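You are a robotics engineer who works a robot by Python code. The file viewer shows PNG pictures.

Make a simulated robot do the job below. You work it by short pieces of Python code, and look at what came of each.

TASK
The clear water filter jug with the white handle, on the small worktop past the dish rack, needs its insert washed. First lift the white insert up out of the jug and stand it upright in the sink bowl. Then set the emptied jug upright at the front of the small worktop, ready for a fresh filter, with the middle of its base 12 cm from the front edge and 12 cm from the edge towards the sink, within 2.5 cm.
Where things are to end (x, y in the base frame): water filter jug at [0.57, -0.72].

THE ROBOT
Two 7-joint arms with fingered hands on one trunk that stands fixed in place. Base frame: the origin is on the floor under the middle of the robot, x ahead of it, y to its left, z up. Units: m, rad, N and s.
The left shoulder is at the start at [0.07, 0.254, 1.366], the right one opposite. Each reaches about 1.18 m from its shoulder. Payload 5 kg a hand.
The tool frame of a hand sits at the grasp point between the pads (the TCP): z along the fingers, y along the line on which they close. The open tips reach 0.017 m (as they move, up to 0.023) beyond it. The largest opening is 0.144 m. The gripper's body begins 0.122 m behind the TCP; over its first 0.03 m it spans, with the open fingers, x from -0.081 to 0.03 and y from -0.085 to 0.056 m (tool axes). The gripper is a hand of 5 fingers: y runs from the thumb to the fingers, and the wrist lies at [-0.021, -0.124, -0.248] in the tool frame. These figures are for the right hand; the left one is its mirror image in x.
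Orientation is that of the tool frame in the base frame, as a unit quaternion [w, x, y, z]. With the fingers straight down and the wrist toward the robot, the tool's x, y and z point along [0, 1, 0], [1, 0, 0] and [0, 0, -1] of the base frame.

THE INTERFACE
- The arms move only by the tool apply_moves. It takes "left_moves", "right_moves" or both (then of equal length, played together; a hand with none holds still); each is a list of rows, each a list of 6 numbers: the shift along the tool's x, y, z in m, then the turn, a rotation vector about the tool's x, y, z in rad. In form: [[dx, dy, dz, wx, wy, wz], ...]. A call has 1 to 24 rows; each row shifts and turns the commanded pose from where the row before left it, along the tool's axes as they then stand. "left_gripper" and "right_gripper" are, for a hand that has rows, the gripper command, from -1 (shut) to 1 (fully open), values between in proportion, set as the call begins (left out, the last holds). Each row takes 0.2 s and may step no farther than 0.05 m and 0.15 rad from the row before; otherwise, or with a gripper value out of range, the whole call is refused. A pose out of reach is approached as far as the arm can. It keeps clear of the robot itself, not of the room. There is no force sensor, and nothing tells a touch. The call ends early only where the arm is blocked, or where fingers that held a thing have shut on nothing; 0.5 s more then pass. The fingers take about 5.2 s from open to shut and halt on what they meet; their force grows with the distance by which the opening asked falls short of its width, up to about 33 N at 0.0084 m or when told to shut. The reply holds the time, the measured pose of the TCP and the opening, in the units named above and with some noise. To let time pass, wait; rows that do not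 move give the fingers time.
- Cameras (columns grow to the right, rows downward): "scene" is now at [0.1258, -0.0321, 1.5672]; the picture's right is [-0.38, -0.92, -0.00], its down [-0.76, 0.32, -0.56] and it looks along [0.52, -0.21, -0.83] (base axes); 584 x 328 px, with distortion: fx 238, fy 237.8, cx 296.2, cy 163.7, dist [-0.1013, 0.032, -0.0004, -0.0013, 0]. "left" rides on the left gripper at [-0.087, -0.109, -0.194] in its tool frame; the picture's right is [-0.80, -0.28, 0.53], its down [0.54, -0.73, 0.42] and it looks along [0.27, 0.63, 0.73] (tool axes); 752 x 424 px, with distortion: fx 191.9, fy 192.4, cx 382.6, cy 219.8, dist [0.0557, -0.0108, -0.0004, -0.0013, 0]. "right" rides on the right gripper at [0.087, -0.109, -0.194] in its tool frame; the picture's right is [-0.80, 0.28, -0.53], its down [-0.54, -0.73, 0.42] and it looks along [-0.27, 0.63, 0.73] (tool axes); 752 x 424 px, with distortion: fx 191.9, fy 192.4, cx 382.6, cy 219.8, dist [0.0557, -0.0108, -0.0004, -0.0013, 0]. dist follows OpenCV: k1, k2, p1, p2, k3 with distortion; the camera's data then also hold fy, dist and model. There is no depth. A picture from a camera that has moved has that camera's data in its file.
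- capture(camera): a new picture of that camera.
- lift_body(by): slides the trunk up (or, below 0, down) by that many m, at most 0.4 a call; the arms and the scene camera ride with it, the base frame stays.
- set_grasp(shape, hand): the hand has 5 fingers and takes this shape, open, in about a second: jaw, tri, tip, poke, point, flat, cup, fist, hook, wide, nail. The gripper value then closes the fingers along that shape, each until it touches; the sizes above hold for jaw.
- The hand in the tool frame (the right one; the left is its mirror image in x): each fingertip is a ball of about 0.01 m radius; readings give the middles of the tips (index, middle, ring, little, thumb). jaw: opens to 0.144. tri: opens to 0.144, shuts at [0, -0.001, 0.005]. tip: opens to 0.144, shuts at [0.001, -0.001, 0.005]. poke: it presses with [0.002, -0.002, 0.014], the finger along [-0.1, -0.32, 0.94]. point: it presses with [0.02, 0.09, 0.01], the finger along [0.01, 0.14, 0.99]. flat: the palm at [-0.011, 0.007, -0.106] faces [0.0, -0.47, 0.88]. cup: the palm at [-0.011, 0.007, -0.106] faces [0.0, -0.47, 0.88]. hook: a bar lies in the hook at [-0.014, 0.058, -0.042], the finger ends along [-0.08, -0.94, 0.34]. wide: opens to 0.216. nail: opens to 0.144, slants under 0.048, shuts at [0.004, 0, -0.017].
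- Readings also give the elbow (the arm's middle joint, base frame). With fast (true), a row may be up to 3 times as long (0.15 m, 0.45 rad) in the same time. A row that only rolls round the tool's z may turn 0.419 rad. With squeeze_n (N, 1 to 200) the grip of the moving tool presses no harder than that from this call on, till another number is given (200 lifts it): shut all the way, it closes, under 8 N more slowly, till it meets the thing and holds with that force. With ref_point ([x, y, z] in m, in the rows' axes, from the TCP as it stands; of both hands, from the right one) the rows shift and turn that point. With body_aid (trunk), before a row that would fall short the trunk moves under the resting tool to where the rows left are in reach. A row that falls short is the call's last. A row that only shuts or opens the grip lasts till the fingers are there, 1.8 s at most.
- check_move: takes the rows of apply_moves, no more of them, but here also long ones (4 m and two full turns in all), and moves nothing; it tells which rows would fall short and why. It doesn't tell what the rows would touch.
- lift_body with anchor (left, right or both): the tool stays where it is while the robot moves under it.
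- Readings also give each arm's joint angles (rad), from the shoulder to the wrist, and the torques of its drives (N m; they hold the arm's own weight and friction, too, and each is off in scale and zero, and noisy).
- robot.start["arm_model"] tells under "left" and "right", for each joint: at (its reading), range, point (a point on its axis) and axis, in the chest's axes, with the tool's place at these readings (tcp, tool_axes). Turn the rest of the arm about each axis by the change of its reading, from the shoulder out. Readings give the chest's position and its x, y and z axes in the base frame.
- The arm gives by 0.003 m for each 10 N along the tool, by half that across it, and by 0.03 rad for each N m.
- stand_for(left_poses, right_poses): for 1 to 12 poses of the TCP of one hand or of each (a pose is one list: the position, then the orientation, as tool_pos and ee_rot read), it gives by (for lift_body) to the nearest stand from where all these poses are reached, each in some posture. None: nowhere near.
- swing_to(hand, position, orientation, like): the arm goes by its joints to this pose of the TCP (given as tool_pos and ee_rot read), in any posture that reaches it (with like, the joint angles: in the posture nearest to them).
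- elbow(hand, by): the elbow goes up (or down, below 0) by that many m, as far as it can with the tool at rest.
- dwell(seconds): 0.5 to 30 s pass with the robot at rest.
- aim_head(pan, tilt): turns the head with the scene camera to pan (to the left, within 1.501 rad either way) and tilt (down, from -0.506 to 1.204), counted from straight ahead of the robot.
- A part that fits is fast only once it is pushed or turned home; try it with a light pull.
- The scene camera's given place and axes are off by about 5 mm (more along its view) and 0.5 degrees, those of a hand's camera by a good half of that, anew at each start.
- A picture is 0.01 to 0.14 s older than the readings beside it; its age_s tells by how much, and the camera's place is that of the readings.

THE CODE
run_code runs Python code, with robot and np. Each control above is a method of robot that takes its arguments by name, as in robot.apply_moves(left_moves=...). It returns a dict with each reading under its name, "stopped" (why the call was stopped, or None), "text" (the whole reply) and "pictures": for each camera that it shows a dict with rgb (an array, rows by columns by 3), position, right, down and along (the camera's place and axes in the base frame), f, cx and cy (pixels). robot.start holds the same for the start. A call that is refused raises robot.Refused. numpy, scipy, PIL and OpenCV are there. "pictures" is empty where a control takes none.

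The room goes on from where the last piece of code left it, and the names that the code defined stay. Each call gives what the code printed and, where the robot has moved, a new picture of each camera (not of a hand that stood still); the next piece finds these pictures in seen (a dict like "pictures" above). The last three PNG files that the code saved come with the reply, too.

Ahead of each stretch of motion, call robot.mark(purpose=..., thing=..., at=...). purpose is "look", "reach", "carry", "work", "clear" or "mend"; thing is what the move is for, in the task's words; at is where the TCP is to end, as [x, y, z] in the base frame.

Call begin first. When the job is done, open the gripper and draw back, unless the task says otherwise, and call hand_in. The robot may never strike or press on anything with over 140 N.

Request:
begin()

```text
The code runs in /workdir/runs/start0.
time_s: 0.0
left_tool_pos: [0.8335, -0.0174, 1.2187]
left_ee_rot: [-0.002, 0.707, 0.707, 0.0]
left_grip_width: 0.1436
left_shape: jaw
left_fingertips: [[-0.009, 0.0806, 0.0048], [0.016, 0.0817, 0.0054], [0.0387, 0.083, -0.0005], [0.0609, 0.08, -0.0254], [-0.0002, -0.0825, 0.0034]]
left_joint angles: [1.03, -0.063, -0.48, 1.571, 0.129, -1.936, 0.517]
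left_joint torques: [40.32, -8.43, 5.26, 11.42, -0.69, 1.47, -0.06]
left_elbow: [0.4851, 0.2079, 1.155]
right_tool_pos: [0.5314, -0.5715, 1.1553]
right_ee_rot: [-0.001, 0.707, 0.707, 0.0]
right_grip_width: 0.1439
right_shape: jaw
right_fingertips: [[0.0096, 0.0814, 0.0053], [-0.0157, 0.0817, 0.0064], [-0.0392, 0.0832, -0.0001], [-0.0614, 0.0797, -0.0264], [-0.0005, -0.0833, 0.0027]]
right_joint angles: [-0.079, 2.555, -0.637, 2.199, 0.974, 0.077, 1.332]
right_joint torques: [16.82, 27.4, 5.98, -7.03, -0.14, 0.93, -0.09]
right_elbow: [0.1278, -0.5291, 1.7409]
trunk travel left (down, up): [-0.464, 0.476]
chest position: [0.0075, -0.0026, 1.366]
chest axes: [[1.0, -0.0004, -0.0051], [0.0004, 1.0, 0.0025], [0.0051, -0.0025, 1.0]]
head pan, tilt: [-0.393, 0.97]
at 0 s; pictures: scene, right, left
```

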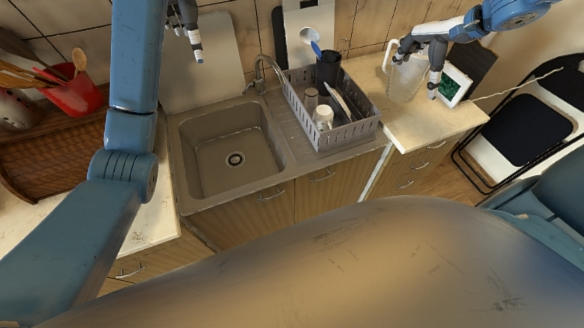

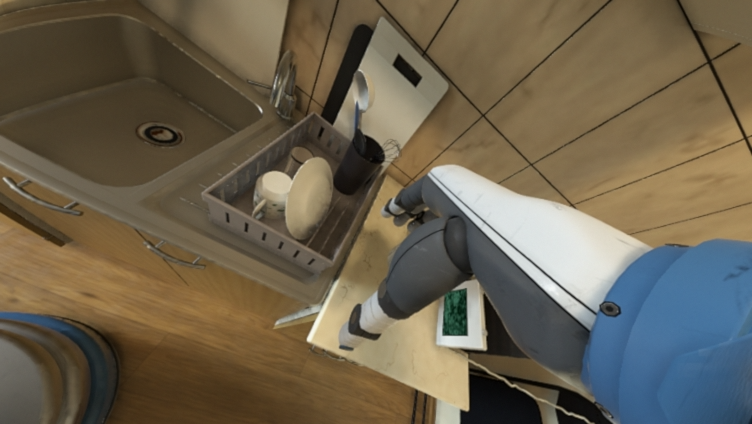

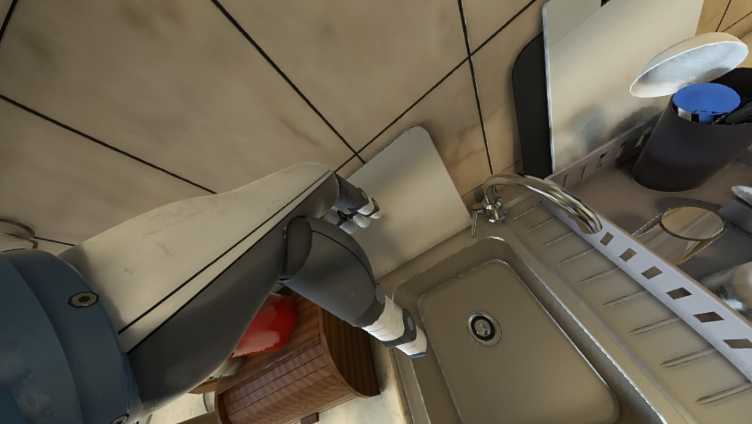

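```python
import numpy as np, cv2, json
from PIL import Image
print(robot.start.keys())
for k,v in robot.start['pictures'].items():
    print(k, {a:(b if a!='rgb' else b.shape) for a,b in v.items()})
print(robot.start['arm_model'])
print(robot.start.get('text'))
def crop(p, box, s, name):
    im=Image.fromarray(p['rgb']).crop(box)
    im=im.resize((im.width*s, im.height*s), Image.LANCZOS); im.save(name)
P0=robot.start['pictures']
crop(P0['scene'],(340,0,520,170),6,'a.png')
crop(P0['scene'],(150,30,400,230),4,'b.png')
print([m for m in dir(robot) if not m.startswith('_')])
```

```text
dict_keys(['stopped', 'text', 'time_s', 'left_tool_pos', 'left_ee_rot', 'left_grip_width', 'left_shape', 'left_fingertips', 'left_joint angles', 'left_joint torques', 'left_elbow', 'right_tool_pos', 'right_ee_rot', 'right_grip_width', 'right_shape', 'right_fingertips', 'right_joint angles', 'right_joint torques', 'right_elbow', 'trunk travel left (down, up)', 'chest position', 'chest axes', 'head pan, tilt', 'pictures', 'arm_model'])
scene {'position': array([ 0.1258, -0.0321,  1.5672]), 'right': array([-3.836e-01, -9.235e-01, -3.000e-04]), 'down': array([-0.7649,  0.3179, -0.5603]), 'along': array([ 0.5175, -0.2147, -0.8283]), 'f': 238.0, 'cx': 296.2, 'cy': 163.7, 'fy': 237.8, 'dist': array([-0.1013,  0.032 , -0.0004, -0.0013,  0.    ]), 'model': 'radial', 'age_s': 0.032, 'rgb': (328, 584, 3)}
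right {'position': array([ 0.4228, -0.4846,  1.351 ]), 'right': array([ 0.2848, -0.7973,  0.5322]), 'down': array([-0.7271, -0.5414, -0.422 ]), 'along': array([ 0.6246, -0.2668, -0.7339]), 'f': 191.9, 'cx': 382.6, 'cy': 219.8, 'fy': 192.4, 'dist': array([ 0.0557, -0.0108, -0.0004, -0.0013,  0.    ]), 'model': 'radial', 'age_s': 0.029, 'rgb': (424, 752, 3)}
left {'position': array([ 0.7243, -0.1042,  1.4115]), 'right': array([-0.2857, -0.7955, -0.5343]), 'down': array([-0.7257,  0.5437, -0.4215]), 'along': array([ 0.6258,  0.2674, -0.7327]), 'f': 191.9, 'cx': 382.6, 'cy': 219.8, 'fy': 192.4, 'dist': array([ 0.0557, -0.0108, -0.0004, -0.0013,  0.    ]), 'model': 'radial', 'age_s': 0.039, 'rgb': (424, 752, 3)}
{'left': {'at': [1.03044, -0.06353, -0.47944, 1.57062, 0.12881, -1.9354, 0.51662], 'range': [[-1.15192, 2.96706], [-0.40143, 2.56563], [-2.56563, 2.56563], [0.03491, 2.51327], [-2.86234, 2.86234], [-2.00713, 2.00713], [-3.00197, 3.00197]], 'point': [[0.0631, 0.1751, 0.0003], [0.0631, 0.2571, 0.0001], [0.1836, 0.248, -0.0713], [0.4798, 0.2106, -0.2106], [0.5691, 0.145, -0.1208], [0.6946, 0.0103, 0.1081], [0.7281, 0.0101, 0.0645]], 'axis': [[0.0, -1.0, 0.0025], [0.51, 0.0021, 0.8602], [-0.8584, 0.0648, 0.5088], [-0.2838, -0.8863, -0.3659], [-0.4274, 0.4585, -0.7792], [-0.3916, -0.8707, -0.2975], [-0.6089, 0.0028, 0.7932]], 'slides': [False, False, False, False, False, False, False], 'tcp': [0.8212, -0.0119, -0.1389], 'tool_axes': [[-0.0002, 1.0, -0.0037], [1.0, 0.0002, 0.0089], [0.0089, -0.0037, -1.0]]}, 'right': {'at': [-0.07854, 2.55499, -0.63687, 2.19981, 0.97477, 0.07645, 1.33204], 'range': [[-1.15192, 2.96706], [-0.40143, 2.56563], [-2.56563, 2.56563], [0.03491, 2.51327], [-2.86234, 2.86234], [-2.00713, 2.00713], [-3.00197, 3.00197]], 'point': [[0.0631, -0.1683, 0.0012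], [0.0631, -0.2504, 0.0014], [0.0716, -0.3278, 0.1182], [0.119, -0.5259, 0.3771], [0.2188, -0.5625, 0.282], [0.393, -0.585, 0.0465], [0.4265, -0.5852, 0.0029]], 'axis': [[0.0, -1.0, 0.0025], [-0.9973, 0.0002, 0.0733], [0.0611, -0.5516, 0.8319], [0.6257, 0.6705, 0.3986], [0.593, -0.0767, -0.8016], [0.7707, -0.2342, 0.5926], [0.609, -0.0025, -0.7931]], 'slides': [False, False, False, False, False, False, False], 'tcp': [0.5195, -0.5645, -0.2006], 'tool_axes': [[-0.0004, 1.0, -0.0034], [1.0, 0.0004, 0.0091], [0.0091, -0.0034, -1.0]]}}
time_s: 0.0
left_tool_pos: [0.8335, -0.0174, 1.2187]
left_ee_rot: [-0.002, 0.707, 0.707, 0.0]
left_grip_width: 0.1436
left_shape: jaw
left_fingertips: [[-0.009, 0.0806, 0.0048], [0.016, 0.0817, 0.0054], [0.0387, 0.083, -0.0005], [0.0609, 0.08, -0.0254], [-0.0002, -0.0825, 0.0034]]
left_joint angles: [1.03, -0.063, -0.48, 1.571, 0.129, -1.936, 0.517]
left_joint torques: [40.32, -8.43, 5.26, 11.42, -0.69, 1.47, -0.06]
left_elbow: [0.4851, 0.2079, 1.155]
right_tool_pos: [0.5314, -0.5715, 1.1553]
right_ee_rot: [-0.001, 0.707, 0.707, 0.0]
right_grip_width: 0.1439
right_shape: jaw
right_fingertips: [[0.0096, 0.0814, 0.0053], [-0.0157, 0.0817, 0.0064], [-0.0392, 0.0832, -0.0001], [-0.0614, 0.0797, -0.0264], [-0.0005, -0.0833, 0.0027]]
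right_joint angles: [-0.079, 2.555, -0.637, 2.199, 0.974, 0.077, 1.332]
right_joint torques: [16.82, 27.4, 5.98, -7.03, -0.14, 0.93, -0.09]
right_elbow: [0.1278, -0.5291, 1.7409]
trunk travel left (down, up): [-0.464, 0.476]
chest position: [0.0075, -0.0026, 1.366]
chest axes: [[1.0, -0.0004, -0.0051], [0.0004, 1.0, 0.0025], [0.0051, -0.0025, 1.0]]
head pan, tilt: [-0.393, 0.97]
['Refused', 'start']
at 0 s; pictures: a.png, b.png
```

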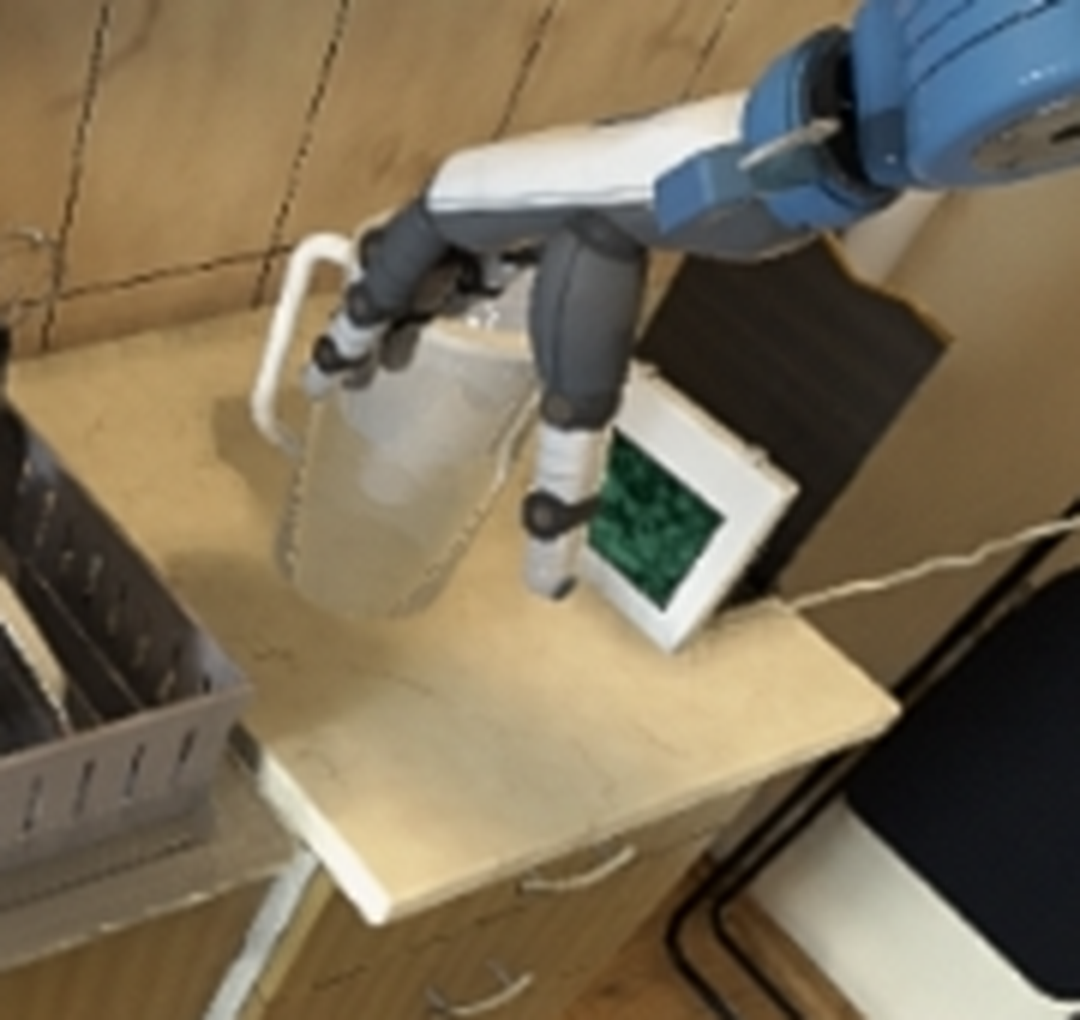

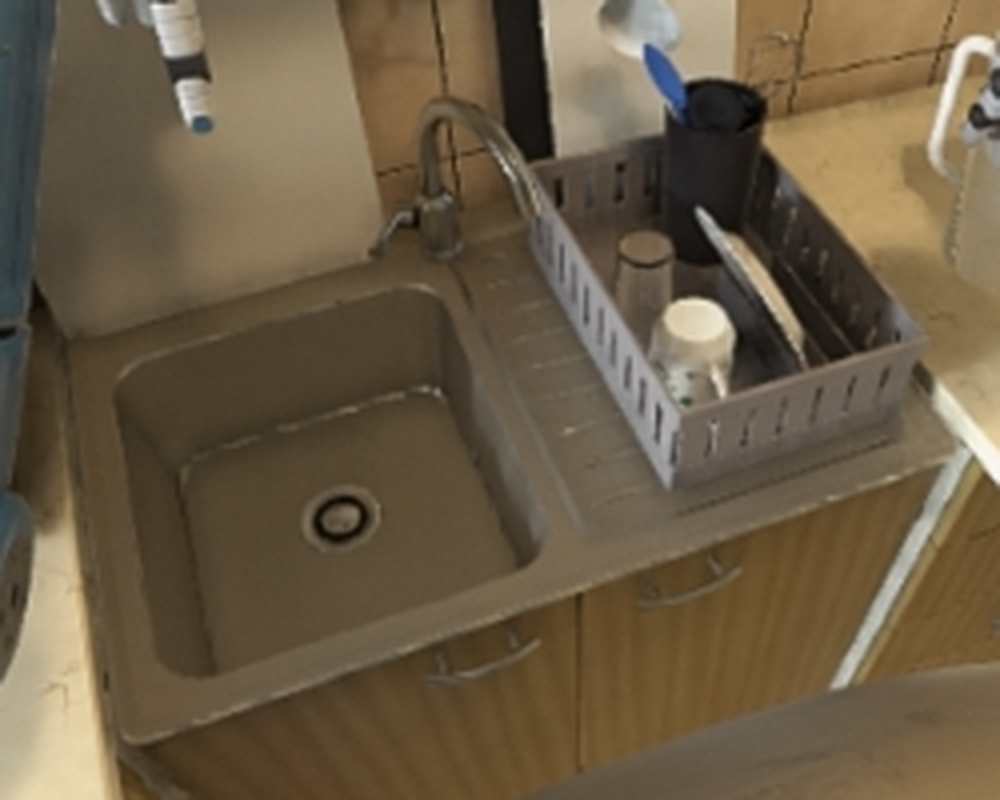

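```python
from scipy.spatial.transform import Rotation as Rot
from PIL import ImageDraw
def KD(p): return np.array([[p['f'],0,p['cx']],[0,p['fy'],p['cy']],[0,0,1.]]), np.array(p['dist'],float)
def Rc(p):
    R=np.array([p['right'],p['down'],p['along']],float).T
    u,s,vt=np.linalg.svd(R); return u@vt
def ray(p,uv):
    K,D=KD(p)
    n=cv2.undistortPointsIter(np.array([[uv]],float),K,D,None,None,(3,100,1e-9))[0,0]
    d=Rc(p)@np.array([n[0],n[1],1]); return np.array(p['position'],float), d/np.linalg.norm(d)
def proj(p,X):
    K,D=KD(p); X=np.atleast_2d(np.array(X,float))
    c=(X-p['position'])@Rc(p)
    return cv2.projectPoints(c,np.zeros(3),np.zeros(3),K,D)[0][:,0]
def onz(p,uv,z):
    o,d=ray(p,uv); return o+d*(z-o[2])/d[2]
def tri(*obs):
    A=np.zeros((3,3));b=np.zeros(3);rs=[]
    for p,uv in obs:
        o,d=ray(p,uv);M=np.eye(3)-np.outer(d,d);A+=M;b+=M@o;rs.append((o,M))
    X=np.linalg.solve(A,b)
    return X.round(4),[round(float(np.linalg.norm(M@(X-o))),4) for o,M in rs]
def crop(p, box, s, name, pts=None, grid=None, lines=None, gain=None):
    a=p['rgb']
    if gain: a=np.clip((a.astype(float)-gain[0])*gain[1],0,255).astype(np.uint8)
    im=Image.fromarray(a).crop(box)
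    im=im.resize((im.width*s, im.height*s), Image.BICUBIC)
    d=ImageDraw.Draw(im)
    f=lambda u,v:((u+0.5-box[0])*s,(v+0.5-box[1])*s)
    if grid:
        for u in range((box[0]//grid+1)*grid,box[2],grid):
            x,_=f(u,0); d.line([x,0,x,10],fill='red'); d.text((x+2,10),str(u),fill='red')
            for v in range((box[1]//grid+1)*grid,box[3],grid):
                x,y=f(u,v); d.line([x-2,y,x+2,y],fill='cyan'); d.line([x,y-2,x,y+2],fill='cyan')
        for v in range((box[1]//grid+1)*grid,box[3],grid):
            _,y=f(0,v); d.line([0,y,10,y],fill='red'); d.text((12,y-4),str(v),fill='red')
    if pts is not None:
        for u,v in pts:
            x,y=f(u,v); d.ellipse([x-2,y-2,x+2,y+2],fill='red')
    if lines is not None:
        for i,L in enumerate(lines):
            d.line([f(u,v) for u,v in L],fill=['red','lime','blue','magenta','yellow','cyan'][i%6],width=1)
    im.save(name)
crop(P0['right'],(260,150,520,424),4,'a.png',grid=20)
crop(P0['right'],(0,0,320,300),3,'b.png',grid=20)
crop(P0['scene'],(340,30,510,180),6,'c.png',grid=10)
```

```text
at 0 s; pictures: a.png, b.png, c.png
```

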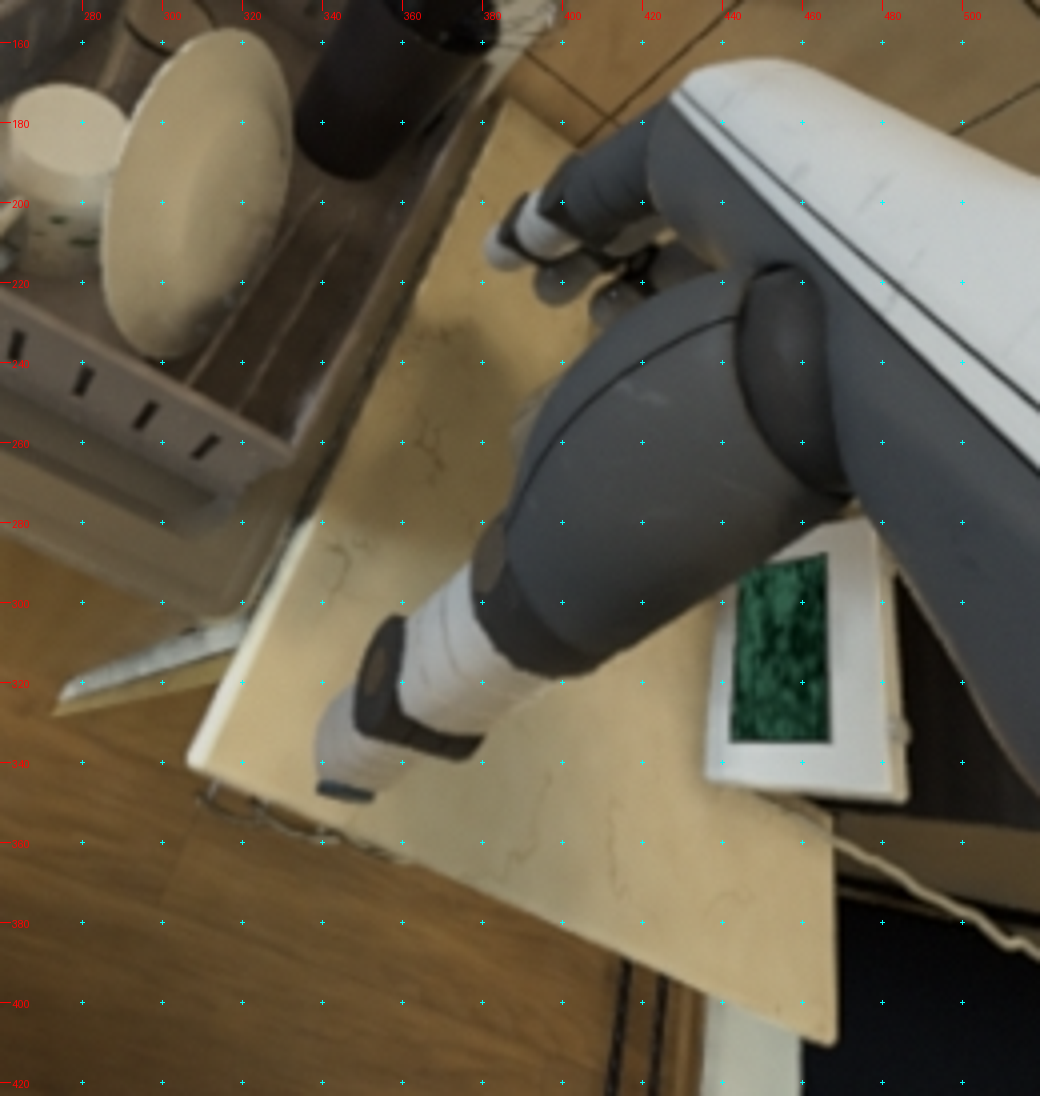

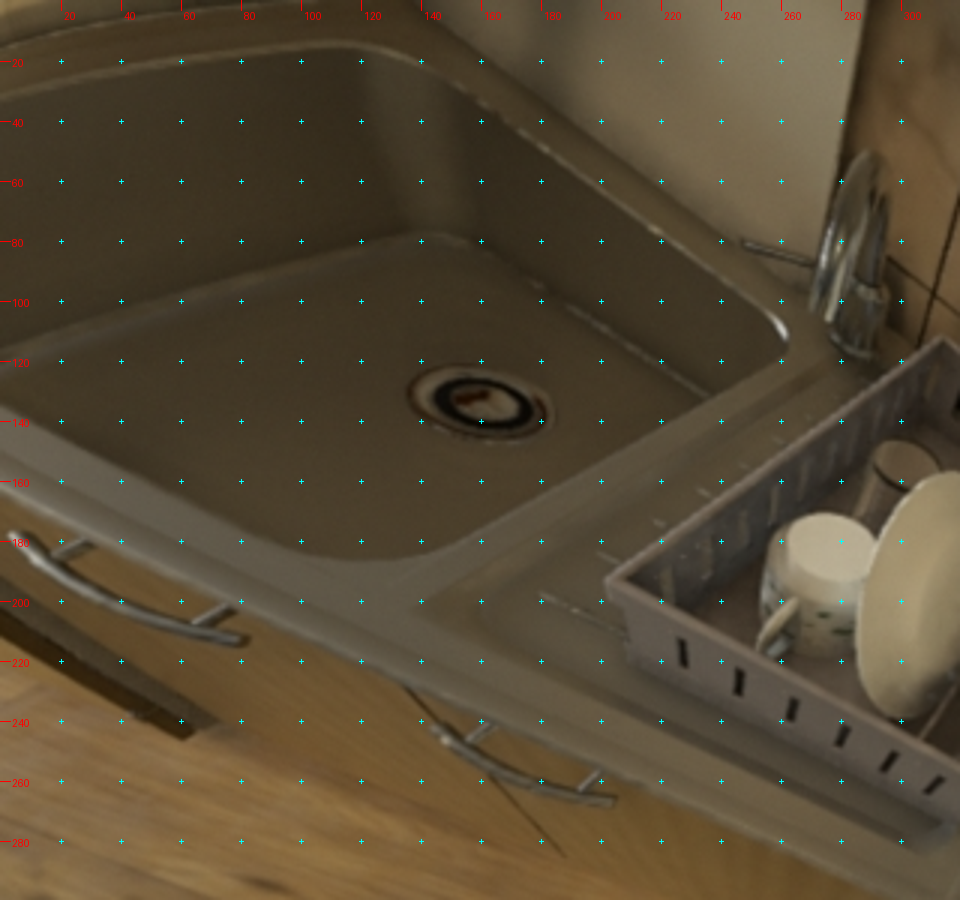

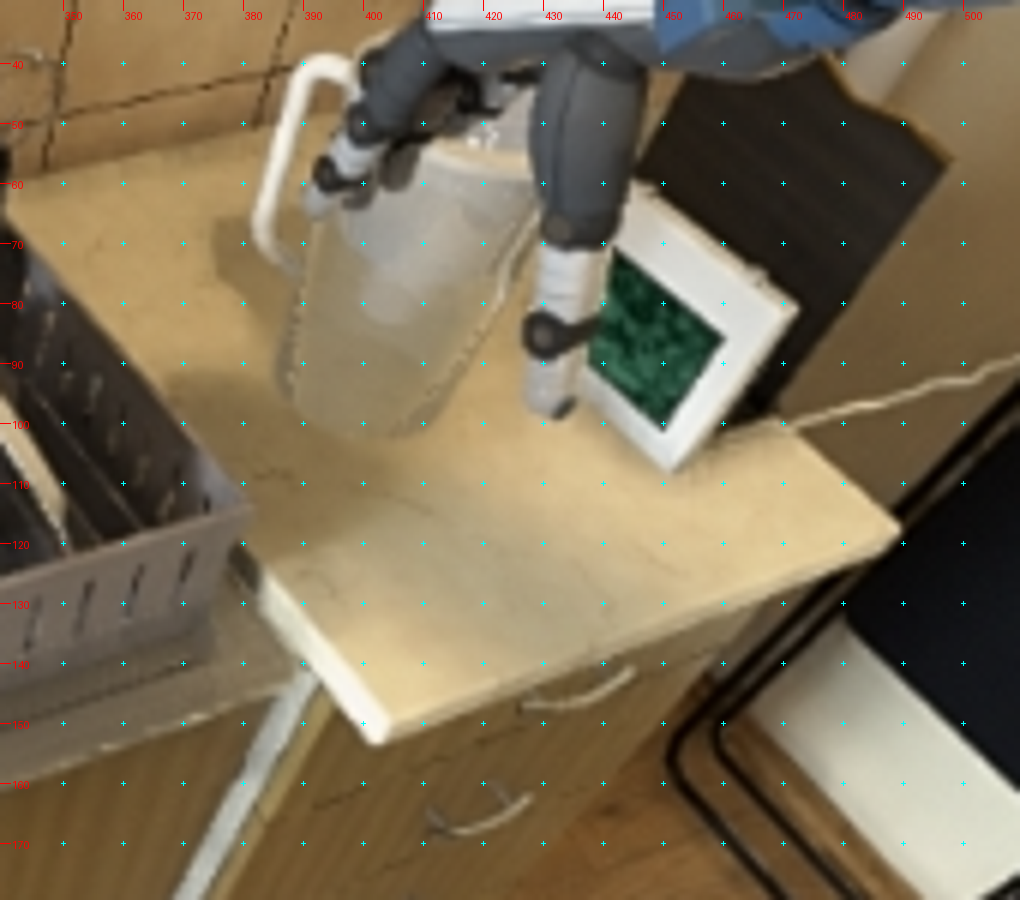

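```python
S,Rr,L=P0['scene'],P0['right'],P0['left']
print('corner FL',tri((S,(404.5,150.3)),(Rr,(310.5,341))))
print('corner FR',tri((S,(489.5,117)),(Rr,(468,410.5))))
print('frame bottom',tri((S,(451,108)),(Rr,(435.5,344))))
print('frame top',tri((S,(472.5,81)),(Rr,(486,349.5))))
print('pic c',tri((S,(450,101.5)),(Rr,(442,335))),tri((S,(460,86)),(Rr,(467,335))))
print('drain',tri((S,(234.8,159)),(Rr,(160,134)),(L,(483.5,327.5))))
print('rack FL',tri((S,(319.5,132)),(Rr,(202,194))))
print('rack FR',tri((S,(381,114.5)),(Rr,(332,264.5))))
print('rack BL',tri((S,(282,71)),(Rr,(314,113)),(L,(545,178))))
print('mug',tri((S,(324,109.5)),(Rr,(276.5,182))))
crop(L,(370,130,752,424),3,'a.png',grid=20)
crop(S,(160,0,390,230),4,'b.png',grid=10)
crop(Rr,(250,0,470,200),4,'c.png',grid=20)
```

```text
corner FL (array([ 0.454 , -0.605 ,  0.8811]), [0.0024, 0.0024])
corner FR (array([ 0.4505, -1.0478,  0.8974]), [0.0019, 0.0019])
frame bottom (array([ 0.5473, -0.9088,  0.9104]), [0.0004, 0.0004])
frame top (array([ 0.5509, -0.9351,  1.036 ]), [0.0023, 0.0023])
pic c (array([ 0.5703, -0.9147,  0.925 ]), [0.0007, 0.0007]) (array([ 0.5705, -0.9127,  1.0049]), [0.0014, 0.0014])
drain (array([ 0.7726, -0.0164,  0.7193]), [0.0081, 0.0066, 0.0019])
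rack FL (array([ 0.5808, -0.3091,  0.9688]), [0.0062, 0.0062])
rack FR (array([ 0.5786, -0.5557,  0.9652]), [0.004, 0.004])
rack BL (array([ 0.9487, -0.3111,  0.9655]), [0.008, 0.0075, 0.0009])
mug (array([ 0.6773, -0.3724,  0.9657]), [0.0041, 0.0041])
at 0 s; pictures: a.png, b.png, c.png
```

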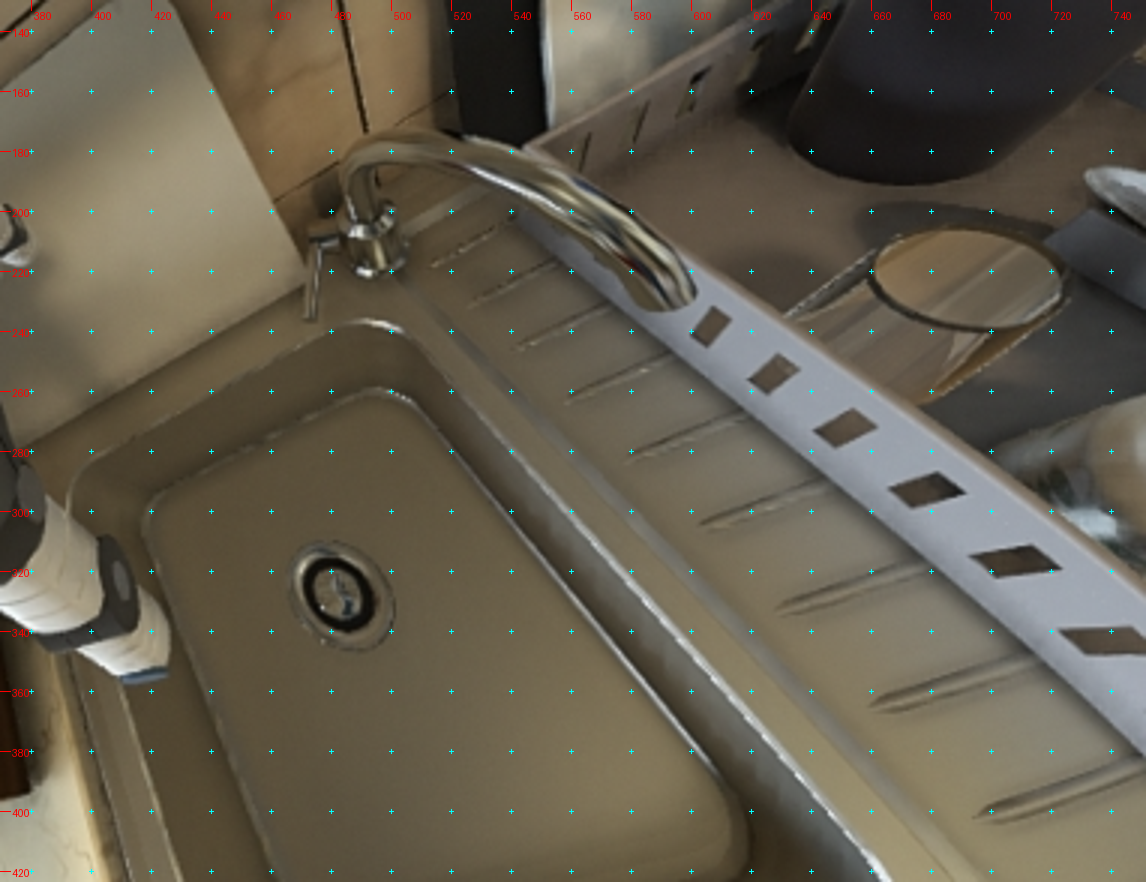

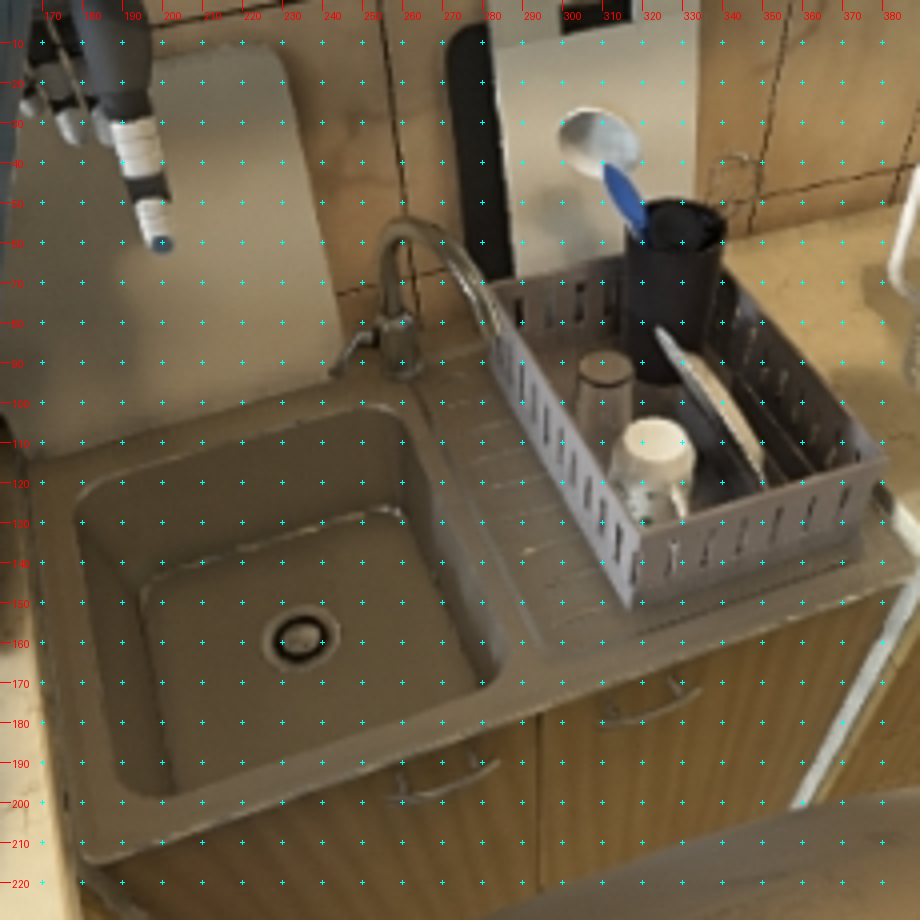

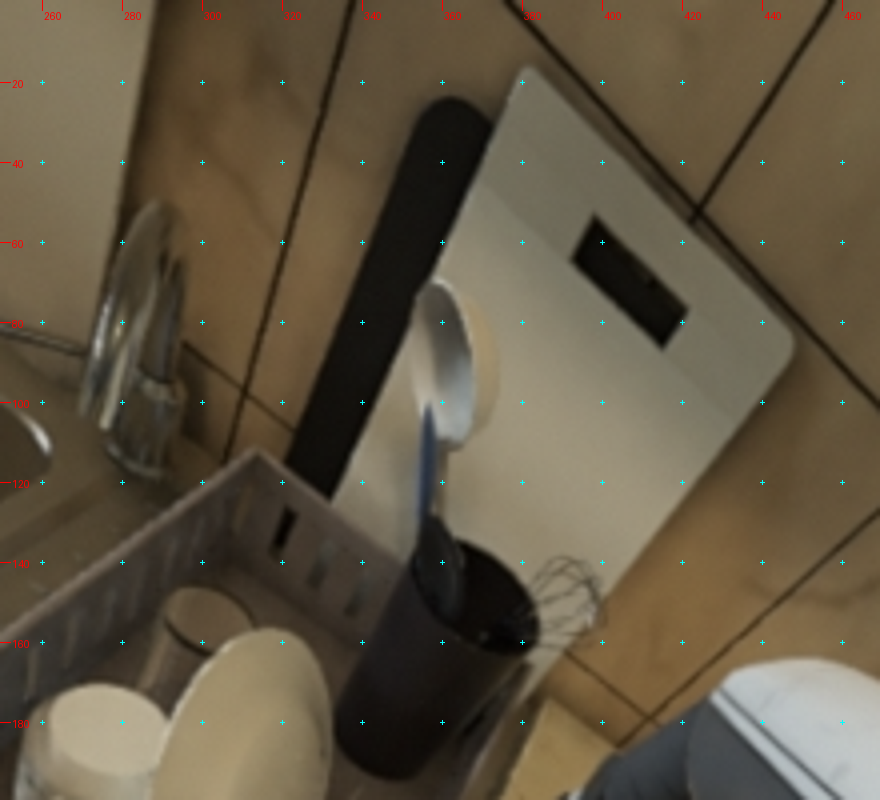

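```python
for uv in [(399,92),(386,92),(400,102),(412,98),(341,60),(380,51)]: print(uv,onz(S,uv,0.895).round(3))
print(onz(Rr,(386.5,174),0.895))
def onx(p,uv,x):
    o,d=ray(p,uv); return o+d*(x-o[0])/d[0]
for uv in [(700,30),(750,42),(683,2)]: print(uv,ray(Rr,uv)[1].round(3),onx(Rr,uv,1.05).round(3))
for z in [1.05,1.1,1.13,1.16]:
    print(z,[onz(S,uv,z).round(3) for uv in [(399,42),(420,55),(410,54),(392,40),(419,46)]])
print('ladle',tri((S,(309,35)),(Rr,(362,90)),(L,(688,65))))
print('tap end',tri((S,(284,85)),(Rr,(273,103)),(L,(592,230))))
print('tap base',tri((S,(260,91)),(Rr,(283,113)),(L,(494,216))))
crop(Rr,(560,0,752,260),4,'a.png',grid=20)
```

```text
(399, 92) [ 0.725 -0.775  0.895]
(386, 92) [ 0.747 -0.719  0.895]
(400, 102) [ 0.669 -0.738  0.895]
(412, 98) [ 0.671 -0.806  0.895]
(341, 60) [ 1.037 -0.653  0.895]
(380, 51) [ 1.04  -0.891  0.895]
[ 1.01050594 -0.59772595  0.895     ]
(700, 30) [ 0.841 -0.487  0.235] [ 1.05  -0.848  1.526]
(750, 42) [ 0.788 -0.552  0.274] [ 1.05  -0.924  1.569]
(683, 2) [ 0.876 -0.418  0.241] [ 1.05  -0.784  1.524]
1.05 [array([ 0.862, -0.816,  1.05 ]), array([ 0.748, -0.836,  1.05 ]), array([ 0.768, -0.8  ,  1.05 ]), array([ 0.886, -0.797,  1.05 ]), array([ 0.806, -0.88 ,  1.05 ])]
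1.1 [array([ 0.791, -0.74 ,  1.1  ]), array([ 0.688, -0.758,  1.1  ]), array([ 0.706, -0.726,  1.1  ]), array([ 0.813, -0.723,  1.1  ]), array([ 0.74 , -0.798,  1.1  ])]
1.13 [array([ 0.748, -0.695,  1.13 ]), array([ 0.652, -0.712,  1.13 ]), array([ 0.669, -0.681,  1.13 ]), array([ 0.768, -0.678,  1.13 ]), array([ 0.701, -0.749,  1.13 ])]
1.16 [array([ 0.705, -0.649,  1.16 ]), array([ 0.616, -0.665,  1.16 ]), array([ 0.632, -0.637,  1.16 ]), array([ 0.724, -0.634,  1.16 ]), array([ 0.661, -0.7  ,  1.16 ])]
ladle (array([ 0.8966, -0.4075,  1.1309]), [0.0054, 0.0051, 0.0031])
tap end (array([ 0.8138, -0.2692,  1.0102]), [0.0009, 0.0007, 0.0012])
tap base (array([ 0.9784, -0.2123,  0.8678]), [0.0096, 0.0077, 0.004])
at 0 s; pictures: a.png
```

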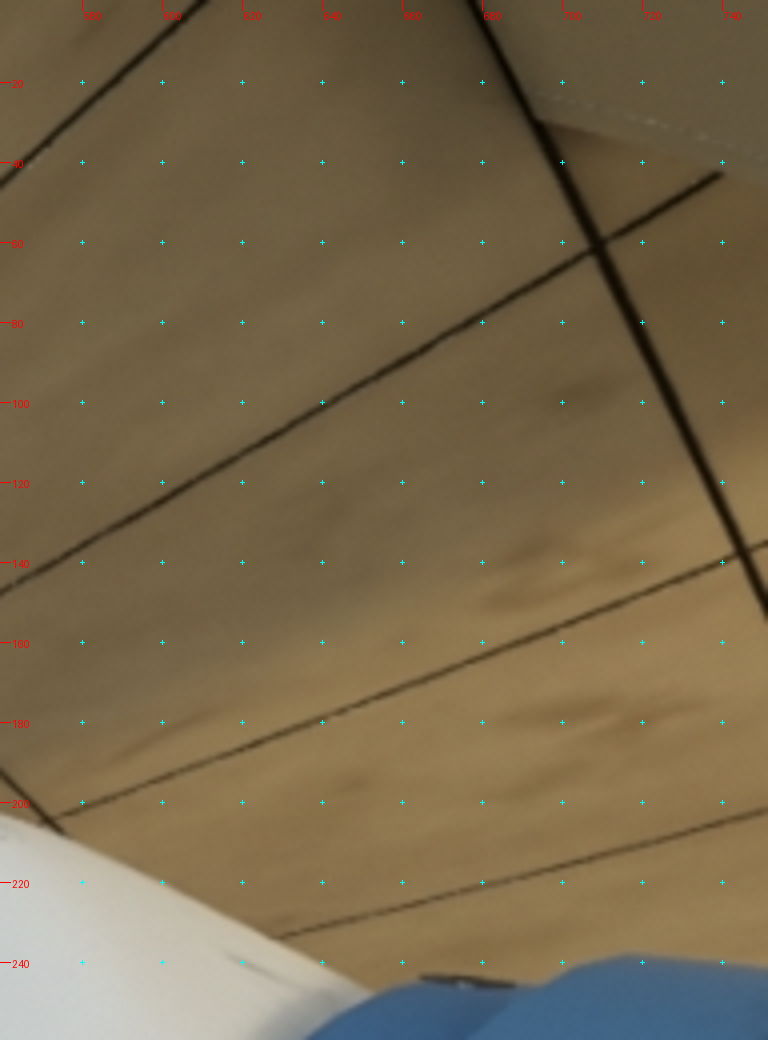

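```python
robot.mark(purpose="look",thing="water filter jug",at=[0.5314,-0.5715,1.1553])
r=robot.aim_head(pan=-0.6,tilt=0.5)
print(r['text'])
S1=robot.capture(camera='scene')['pictures']['scene']
print({a:b for a,b in S1.items() if a!='rgb'})
crop(S1,(0,0,584,328),2,'a.png',grid=40)
```

```text
time_s: 1.3
left_tool_pos: [0.8334, -0.017, 1.2184]
left_ee_rot: [-0.002, 0.707, 0.707, 0.0]
left_grip_width: 0.1436
left_shape: jaw
left_fingertips: [[-0.009, 0.0806, 0.0048], [0.016, 0.0817, 0.0054], [0.0387, 0.083, -0.0005], [0.0609, 0.08, -0.0254], [-0.0002, -0.0825, 0.0034]]
left_joint angles: [1.031, -0.063, -0.48, 1.569, 0.129, -1.936, 0.517]
left_joint torques: [40.92, -9.53, 5.39, 10.23, -0.69, 1.46, -0.03]
left_elbow: [0.4851, 0.2079, 1.155]
right_tool_pos: [0.5312, -0.5711, 1.1553]
right_ee_rot: [-0.002, 0.707, 0.707, 0.001]
right_grip_width: 0.1439
right_shape: jaw
right_fingertips: [[0.0096, 0.0814, 0.0053], [-0.0157, 0.0817, 0.0064], [-0.0392, 0.0832, -0.0001], [-0.0614, 0.0797, -0.0264], [-0.0005, -0.0833, 0.0027]]
right_joint angles: [-0.08, 2.557, -0.637, 2.199, 0.976, 0.079, 1.333]
right_joint torques: [15.89, 27.66, 6.09, -7.29, -0.11, 0.97, -0.08]
right_elbow: [0.1278, -0.5291, 1.7409]
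trunk travel left (down, up): [-0.464, 0.476]
chest position: [0.0075, -0.0026, 1.366]
chest axes: [[1.0, 0.0, -0.005], [0.0, 1.0, 0.0025], [0.005, -0.0025, 1.0]]
head pan, tilt: [-0.6, 0.499]
{'position': array([ 0.1357, -0.0572,  1.6072]), 'right': array([-5.655e-01, -8.248e-01,  8.000e-04]), 'down': array([-0.3995,  0.2731, -0.8751]), 'along': array([ 0.7215, -0.4952, -0.4839]), 'f': 238.0, 'cx': 296.2, 'cy': 163.7, 'fy': 237.8, 'dist': array([-0.1013,  0.032 , -0.0004, -0.0013,  0.    ]), 'model': 'radial', 'age_s': 0.036}
at 1 s; pictures: scene, a.png
```

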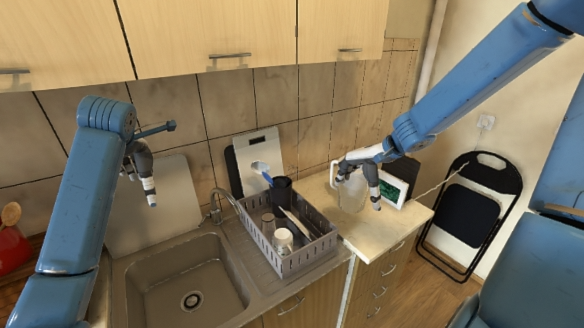

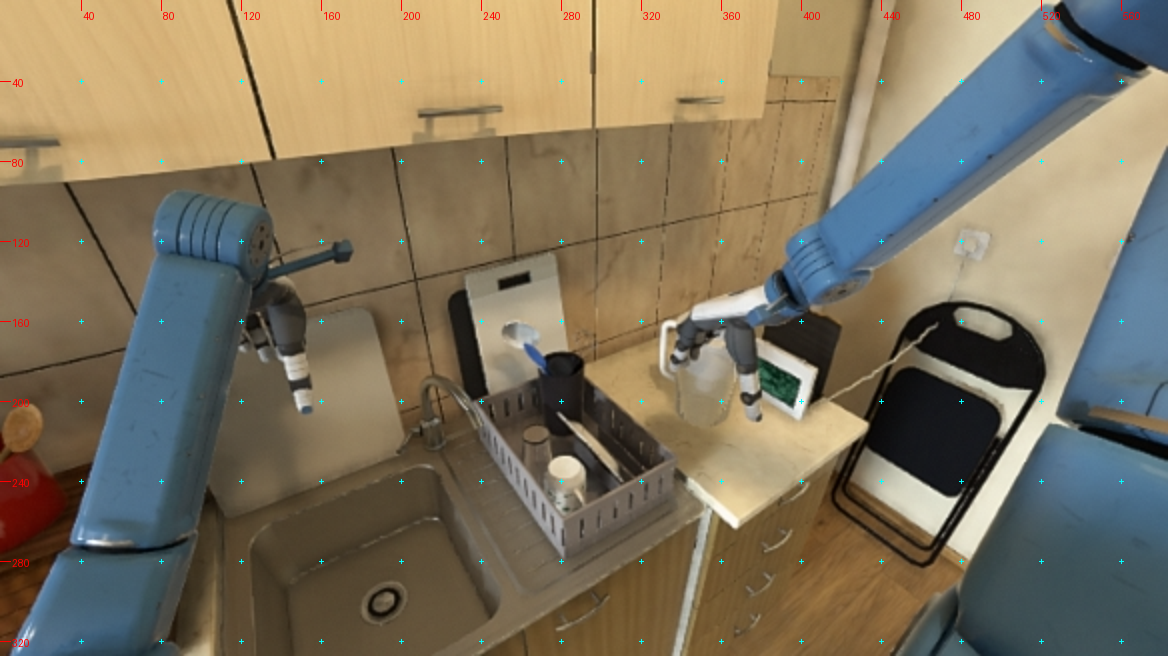

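```python
for uv in [(2,92),(136,79),(296,64),(380,59),(386,38),(418,38),(416,50)]:
    print(uv,ray(S1,uv)[1].round(3),[onx(S1,uv,x).round(3) for x in (0.72,0.8,0.9,1.03)])
# wall from tile joints
print(tri((S1,(298,119.5)),(Rr,(484,115))), tri((S1,(256,128)),(Rr,(423,55))))
crop(S1,(310,130,440,240),8,'a.png',grid=10)
crop(S1,(180,20,440,160),4,'b.png',grid=20)
crop(Rr,(0,0,752,424),2,'c.png',grid=40)
```

```text
(2, 92) [ 0.946  0.303 -0.118] [array([0.72 , 0.13 , 1.534]), array([0.8  , 0.156, 1.524]), array([0.9  , 0.188, 1.512]), array([1.03 , 0.23 , 1.495])]
(136, 79) [ 0.992 -0.011 -0.122] [array([ 0.72 , -0.064,  1.535]), array([ 0.8  , -0.065,  1.525]), array([ 0.9  , -0.066,  1.513]), array([ 1.03 , -0.067,  1.497])]
(296, 64) [ 0.821 -0.562 -0.102] [array([ 0.72 , -0.457,  1.535]), array([ 0.8  , -0.512,  1.525]), array([ 0.9  , -0.581,  1.512]), array([ 1.03 , -0.67 ,  1.496])]
(380, 59) [ 0.603 -0.795 -0.074] [array([ 0.72 , -0.828,  1.535]), array([ 0.8  , -0.933,  1.525]), array([ 0.9  , -1.065,  1.513]), array([ 1.03 , -1.236,  1.497])]
(386, 38) [ 0.595 -0.804 -0.001] [array([ 0.72 , -0.846,  1.606]), array([ 0.8  , -0.954,  1.606]), array([ 0.9  , -1.089,  1.605]), array([ 1.03 , -1.264,  1.605])]
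(418, 38) [ 0.505 -0.863  0.003] [array([ 0.72 , -1.057,  1.61 ]), array([ 0.8  , -1.193,  1.611]), array([ 0.9  , -1.364,  1.611]), array([ 1.03 , -1.587,  1.612])]
(416, 50) [ 0.504 -0.863 -0.037] [array([ 0.72 , -1.059,  1.565]), array([ 0.8  , -1.196,  1.559]), array([ 0.9  , -1.367,  1.552]), array([ 1.03 , -1.59 ,  1.542])]
(array([ 1.0683, -0.7052,  1.2245]), [0.0056, 0.0056]) (array([ 1.0755, -0.479 ,  1.2203]), [0.01, 0.01])
at 1 s; pictures: a.png, b.png, c.png
```

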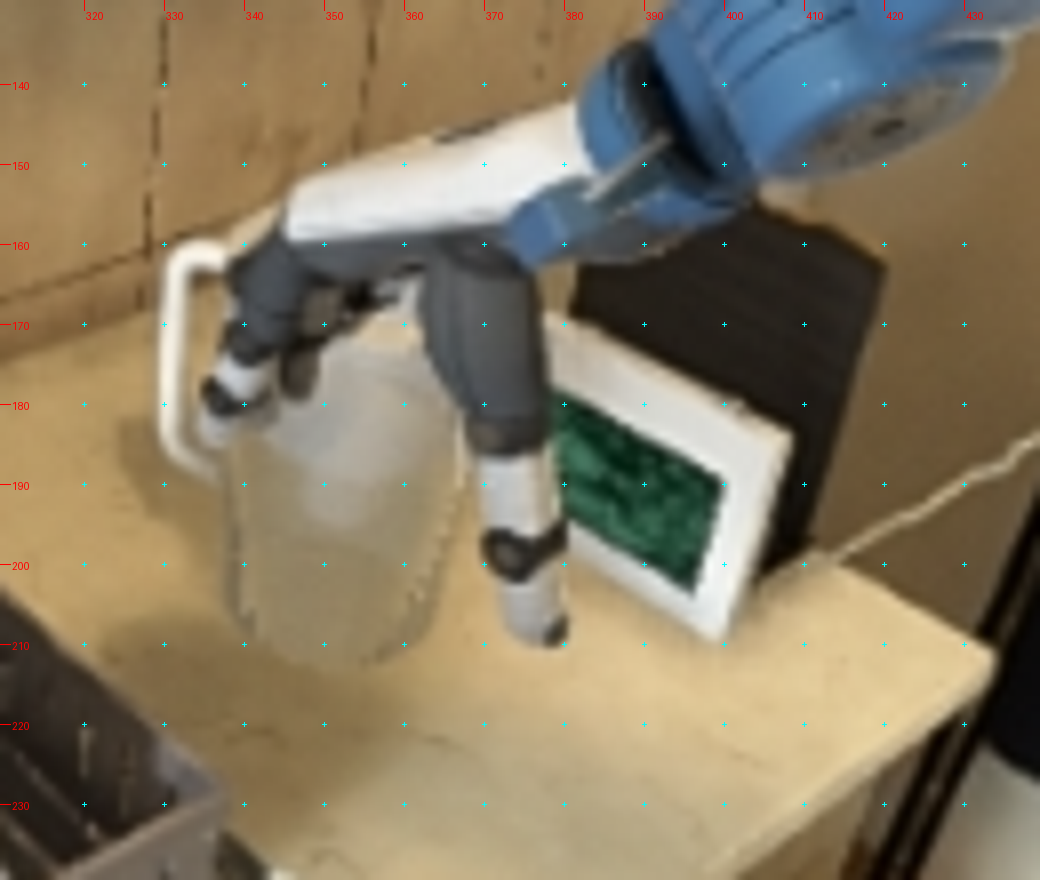

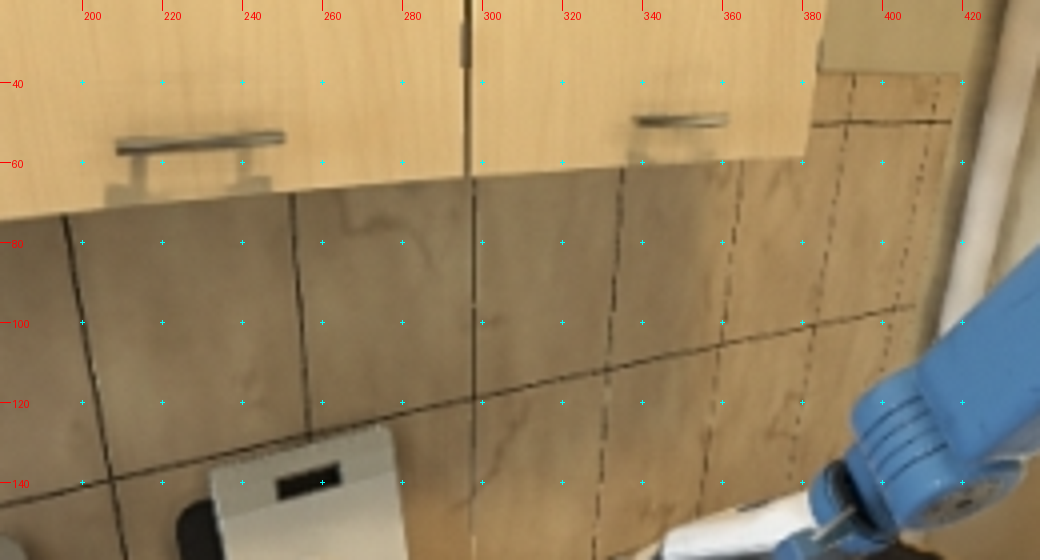

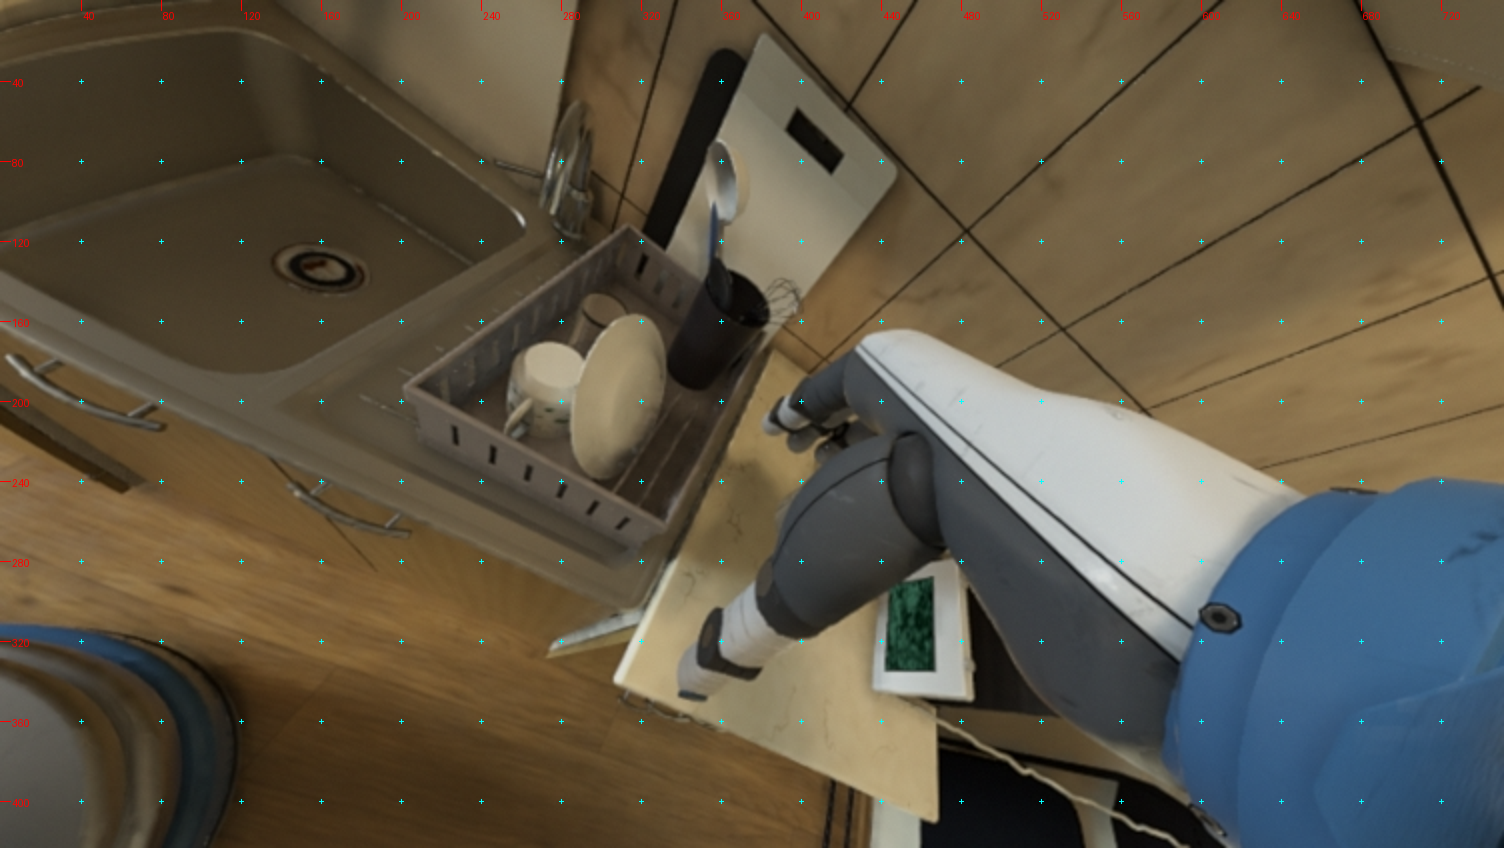

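```python
def Rq(q): return Rot.from_quat([q[1],q[2],q[3],q[0]])
def qR(R):
    q=R.as_quat(); return [q[3],q[0],q[1],q[2]]
last=r
def pose(hand,rr=None):
    rr=rr or last
    return np.array(rr[hand+'_tool_pos'],float),Rq(rr[hand+'_ee_rot'])
CMD={h:pose(h) for h in ('left','right')}
RD=Rot.from_matrix(np.array([[0,1,0],[1,0,0],[0,0,-1.]]).T)
def RZ(a): return Rot.from_rotvec([0,0,np.radians(a)])
def path(start,wps,step=0.04,rstep=0.12,blend=2,ease=True):
    # wps: list of (pos,Rot); corners rounded a little; returns poses
    ps=[start]+[(np.array(p,float),R) for p,R in wps]
    dense=[ps[0]];s=[0]
    for (a,Ra),(b,Rb) in zip(ps[:-1],ps[1:]):
        rv=(Ra.inv()*Rb).as_rotvec(); l=max(np.linalg.norm(b-a)/step,np.linalg.norm(rv)/rstep,1e-6)
        n=max(2,int(l*40))
        for k in range(1,n+1):
            dense.append((a+(b-a)*k/n,Ra*Rot.from_rotvec(rv*k/n))); s.append(s[-1]+l/n)
    s=np.array(s);T=s[-1]
    if ease and T>1.5:
        n=int(np.ceil(T+1)); w=np.ones(n); w[0]=w[-1]=0.5
    else:
        n=int(np.ceil(T)); w=np.ones(n)
    t=np.cumsum(w)/w.sum()*T
    return [dense[int(np.argmin(abs(s-x)))] for x in t]
def torows(start,poses):
    rows=[];p,R=start
    for q,Q in poses:
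        rows.append([float(x) for x in np.r_[R.inv().apply(q-p),(R.inv()*Q).as_rotvec()]]);p,R=q,Q
    return rows
def show(rr,hand='right'):
    print('t',rr['time_s'],'stopped',rr['stopped'])
    for k in ('tool_pos','ee_rot','grip_width','fingertips','joint angles','joint torques','elbow'): print(' ',k,np.array(rr[hand+'_'+k]).tolist())
    print('  chest',rr['chest position'])
def chk(hand,wps,**kw):
    rows=torows(CMD[hand],path(CMD[hand],wps,**kw))
    return robot.check_move(**{hand+'_moves':rows})['text']
def go(hand,wps,grip=None,extra={},**kw):
    global last
    ps=path(CMD[hand],wps,**kw); rows=torows(CMD[hand],ps)
    assert len(rows)<=24,len(rows)
    a={hand+'_moves':rows}; a.update(extra)
    if grip is not None: a[hand+'_gripper']=grip
    last=robot.apply_moves(**a)
    CMD[hand]=ps[-1]
    m=pose(hand)
    print('rows',len(rows),'err',(m[0]-ps[-1][0]).round(4),(ps[-1][1].inv()*m[1]).as_rotvec().round(3))
    if last['stopped']: CMD[hand]=m; print(last['text'])
    show(last,hand); return last
w=[([0.57,-0.66,1.21],RD),([0.66,-0.80,1.22],RD)]
print(chk('right',w))
```

```text
every row is in reach
right fingertips at the last pose, as now bent (base frame): [[0.74, -0.789, 1.219], [0.741, -0.814, 1.218], [0.742, -0.837, 1.224], [0.739, -0.859, 1.25], [0.576, -0.798, 1.22]]
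at 1 s; pictures: scene
```

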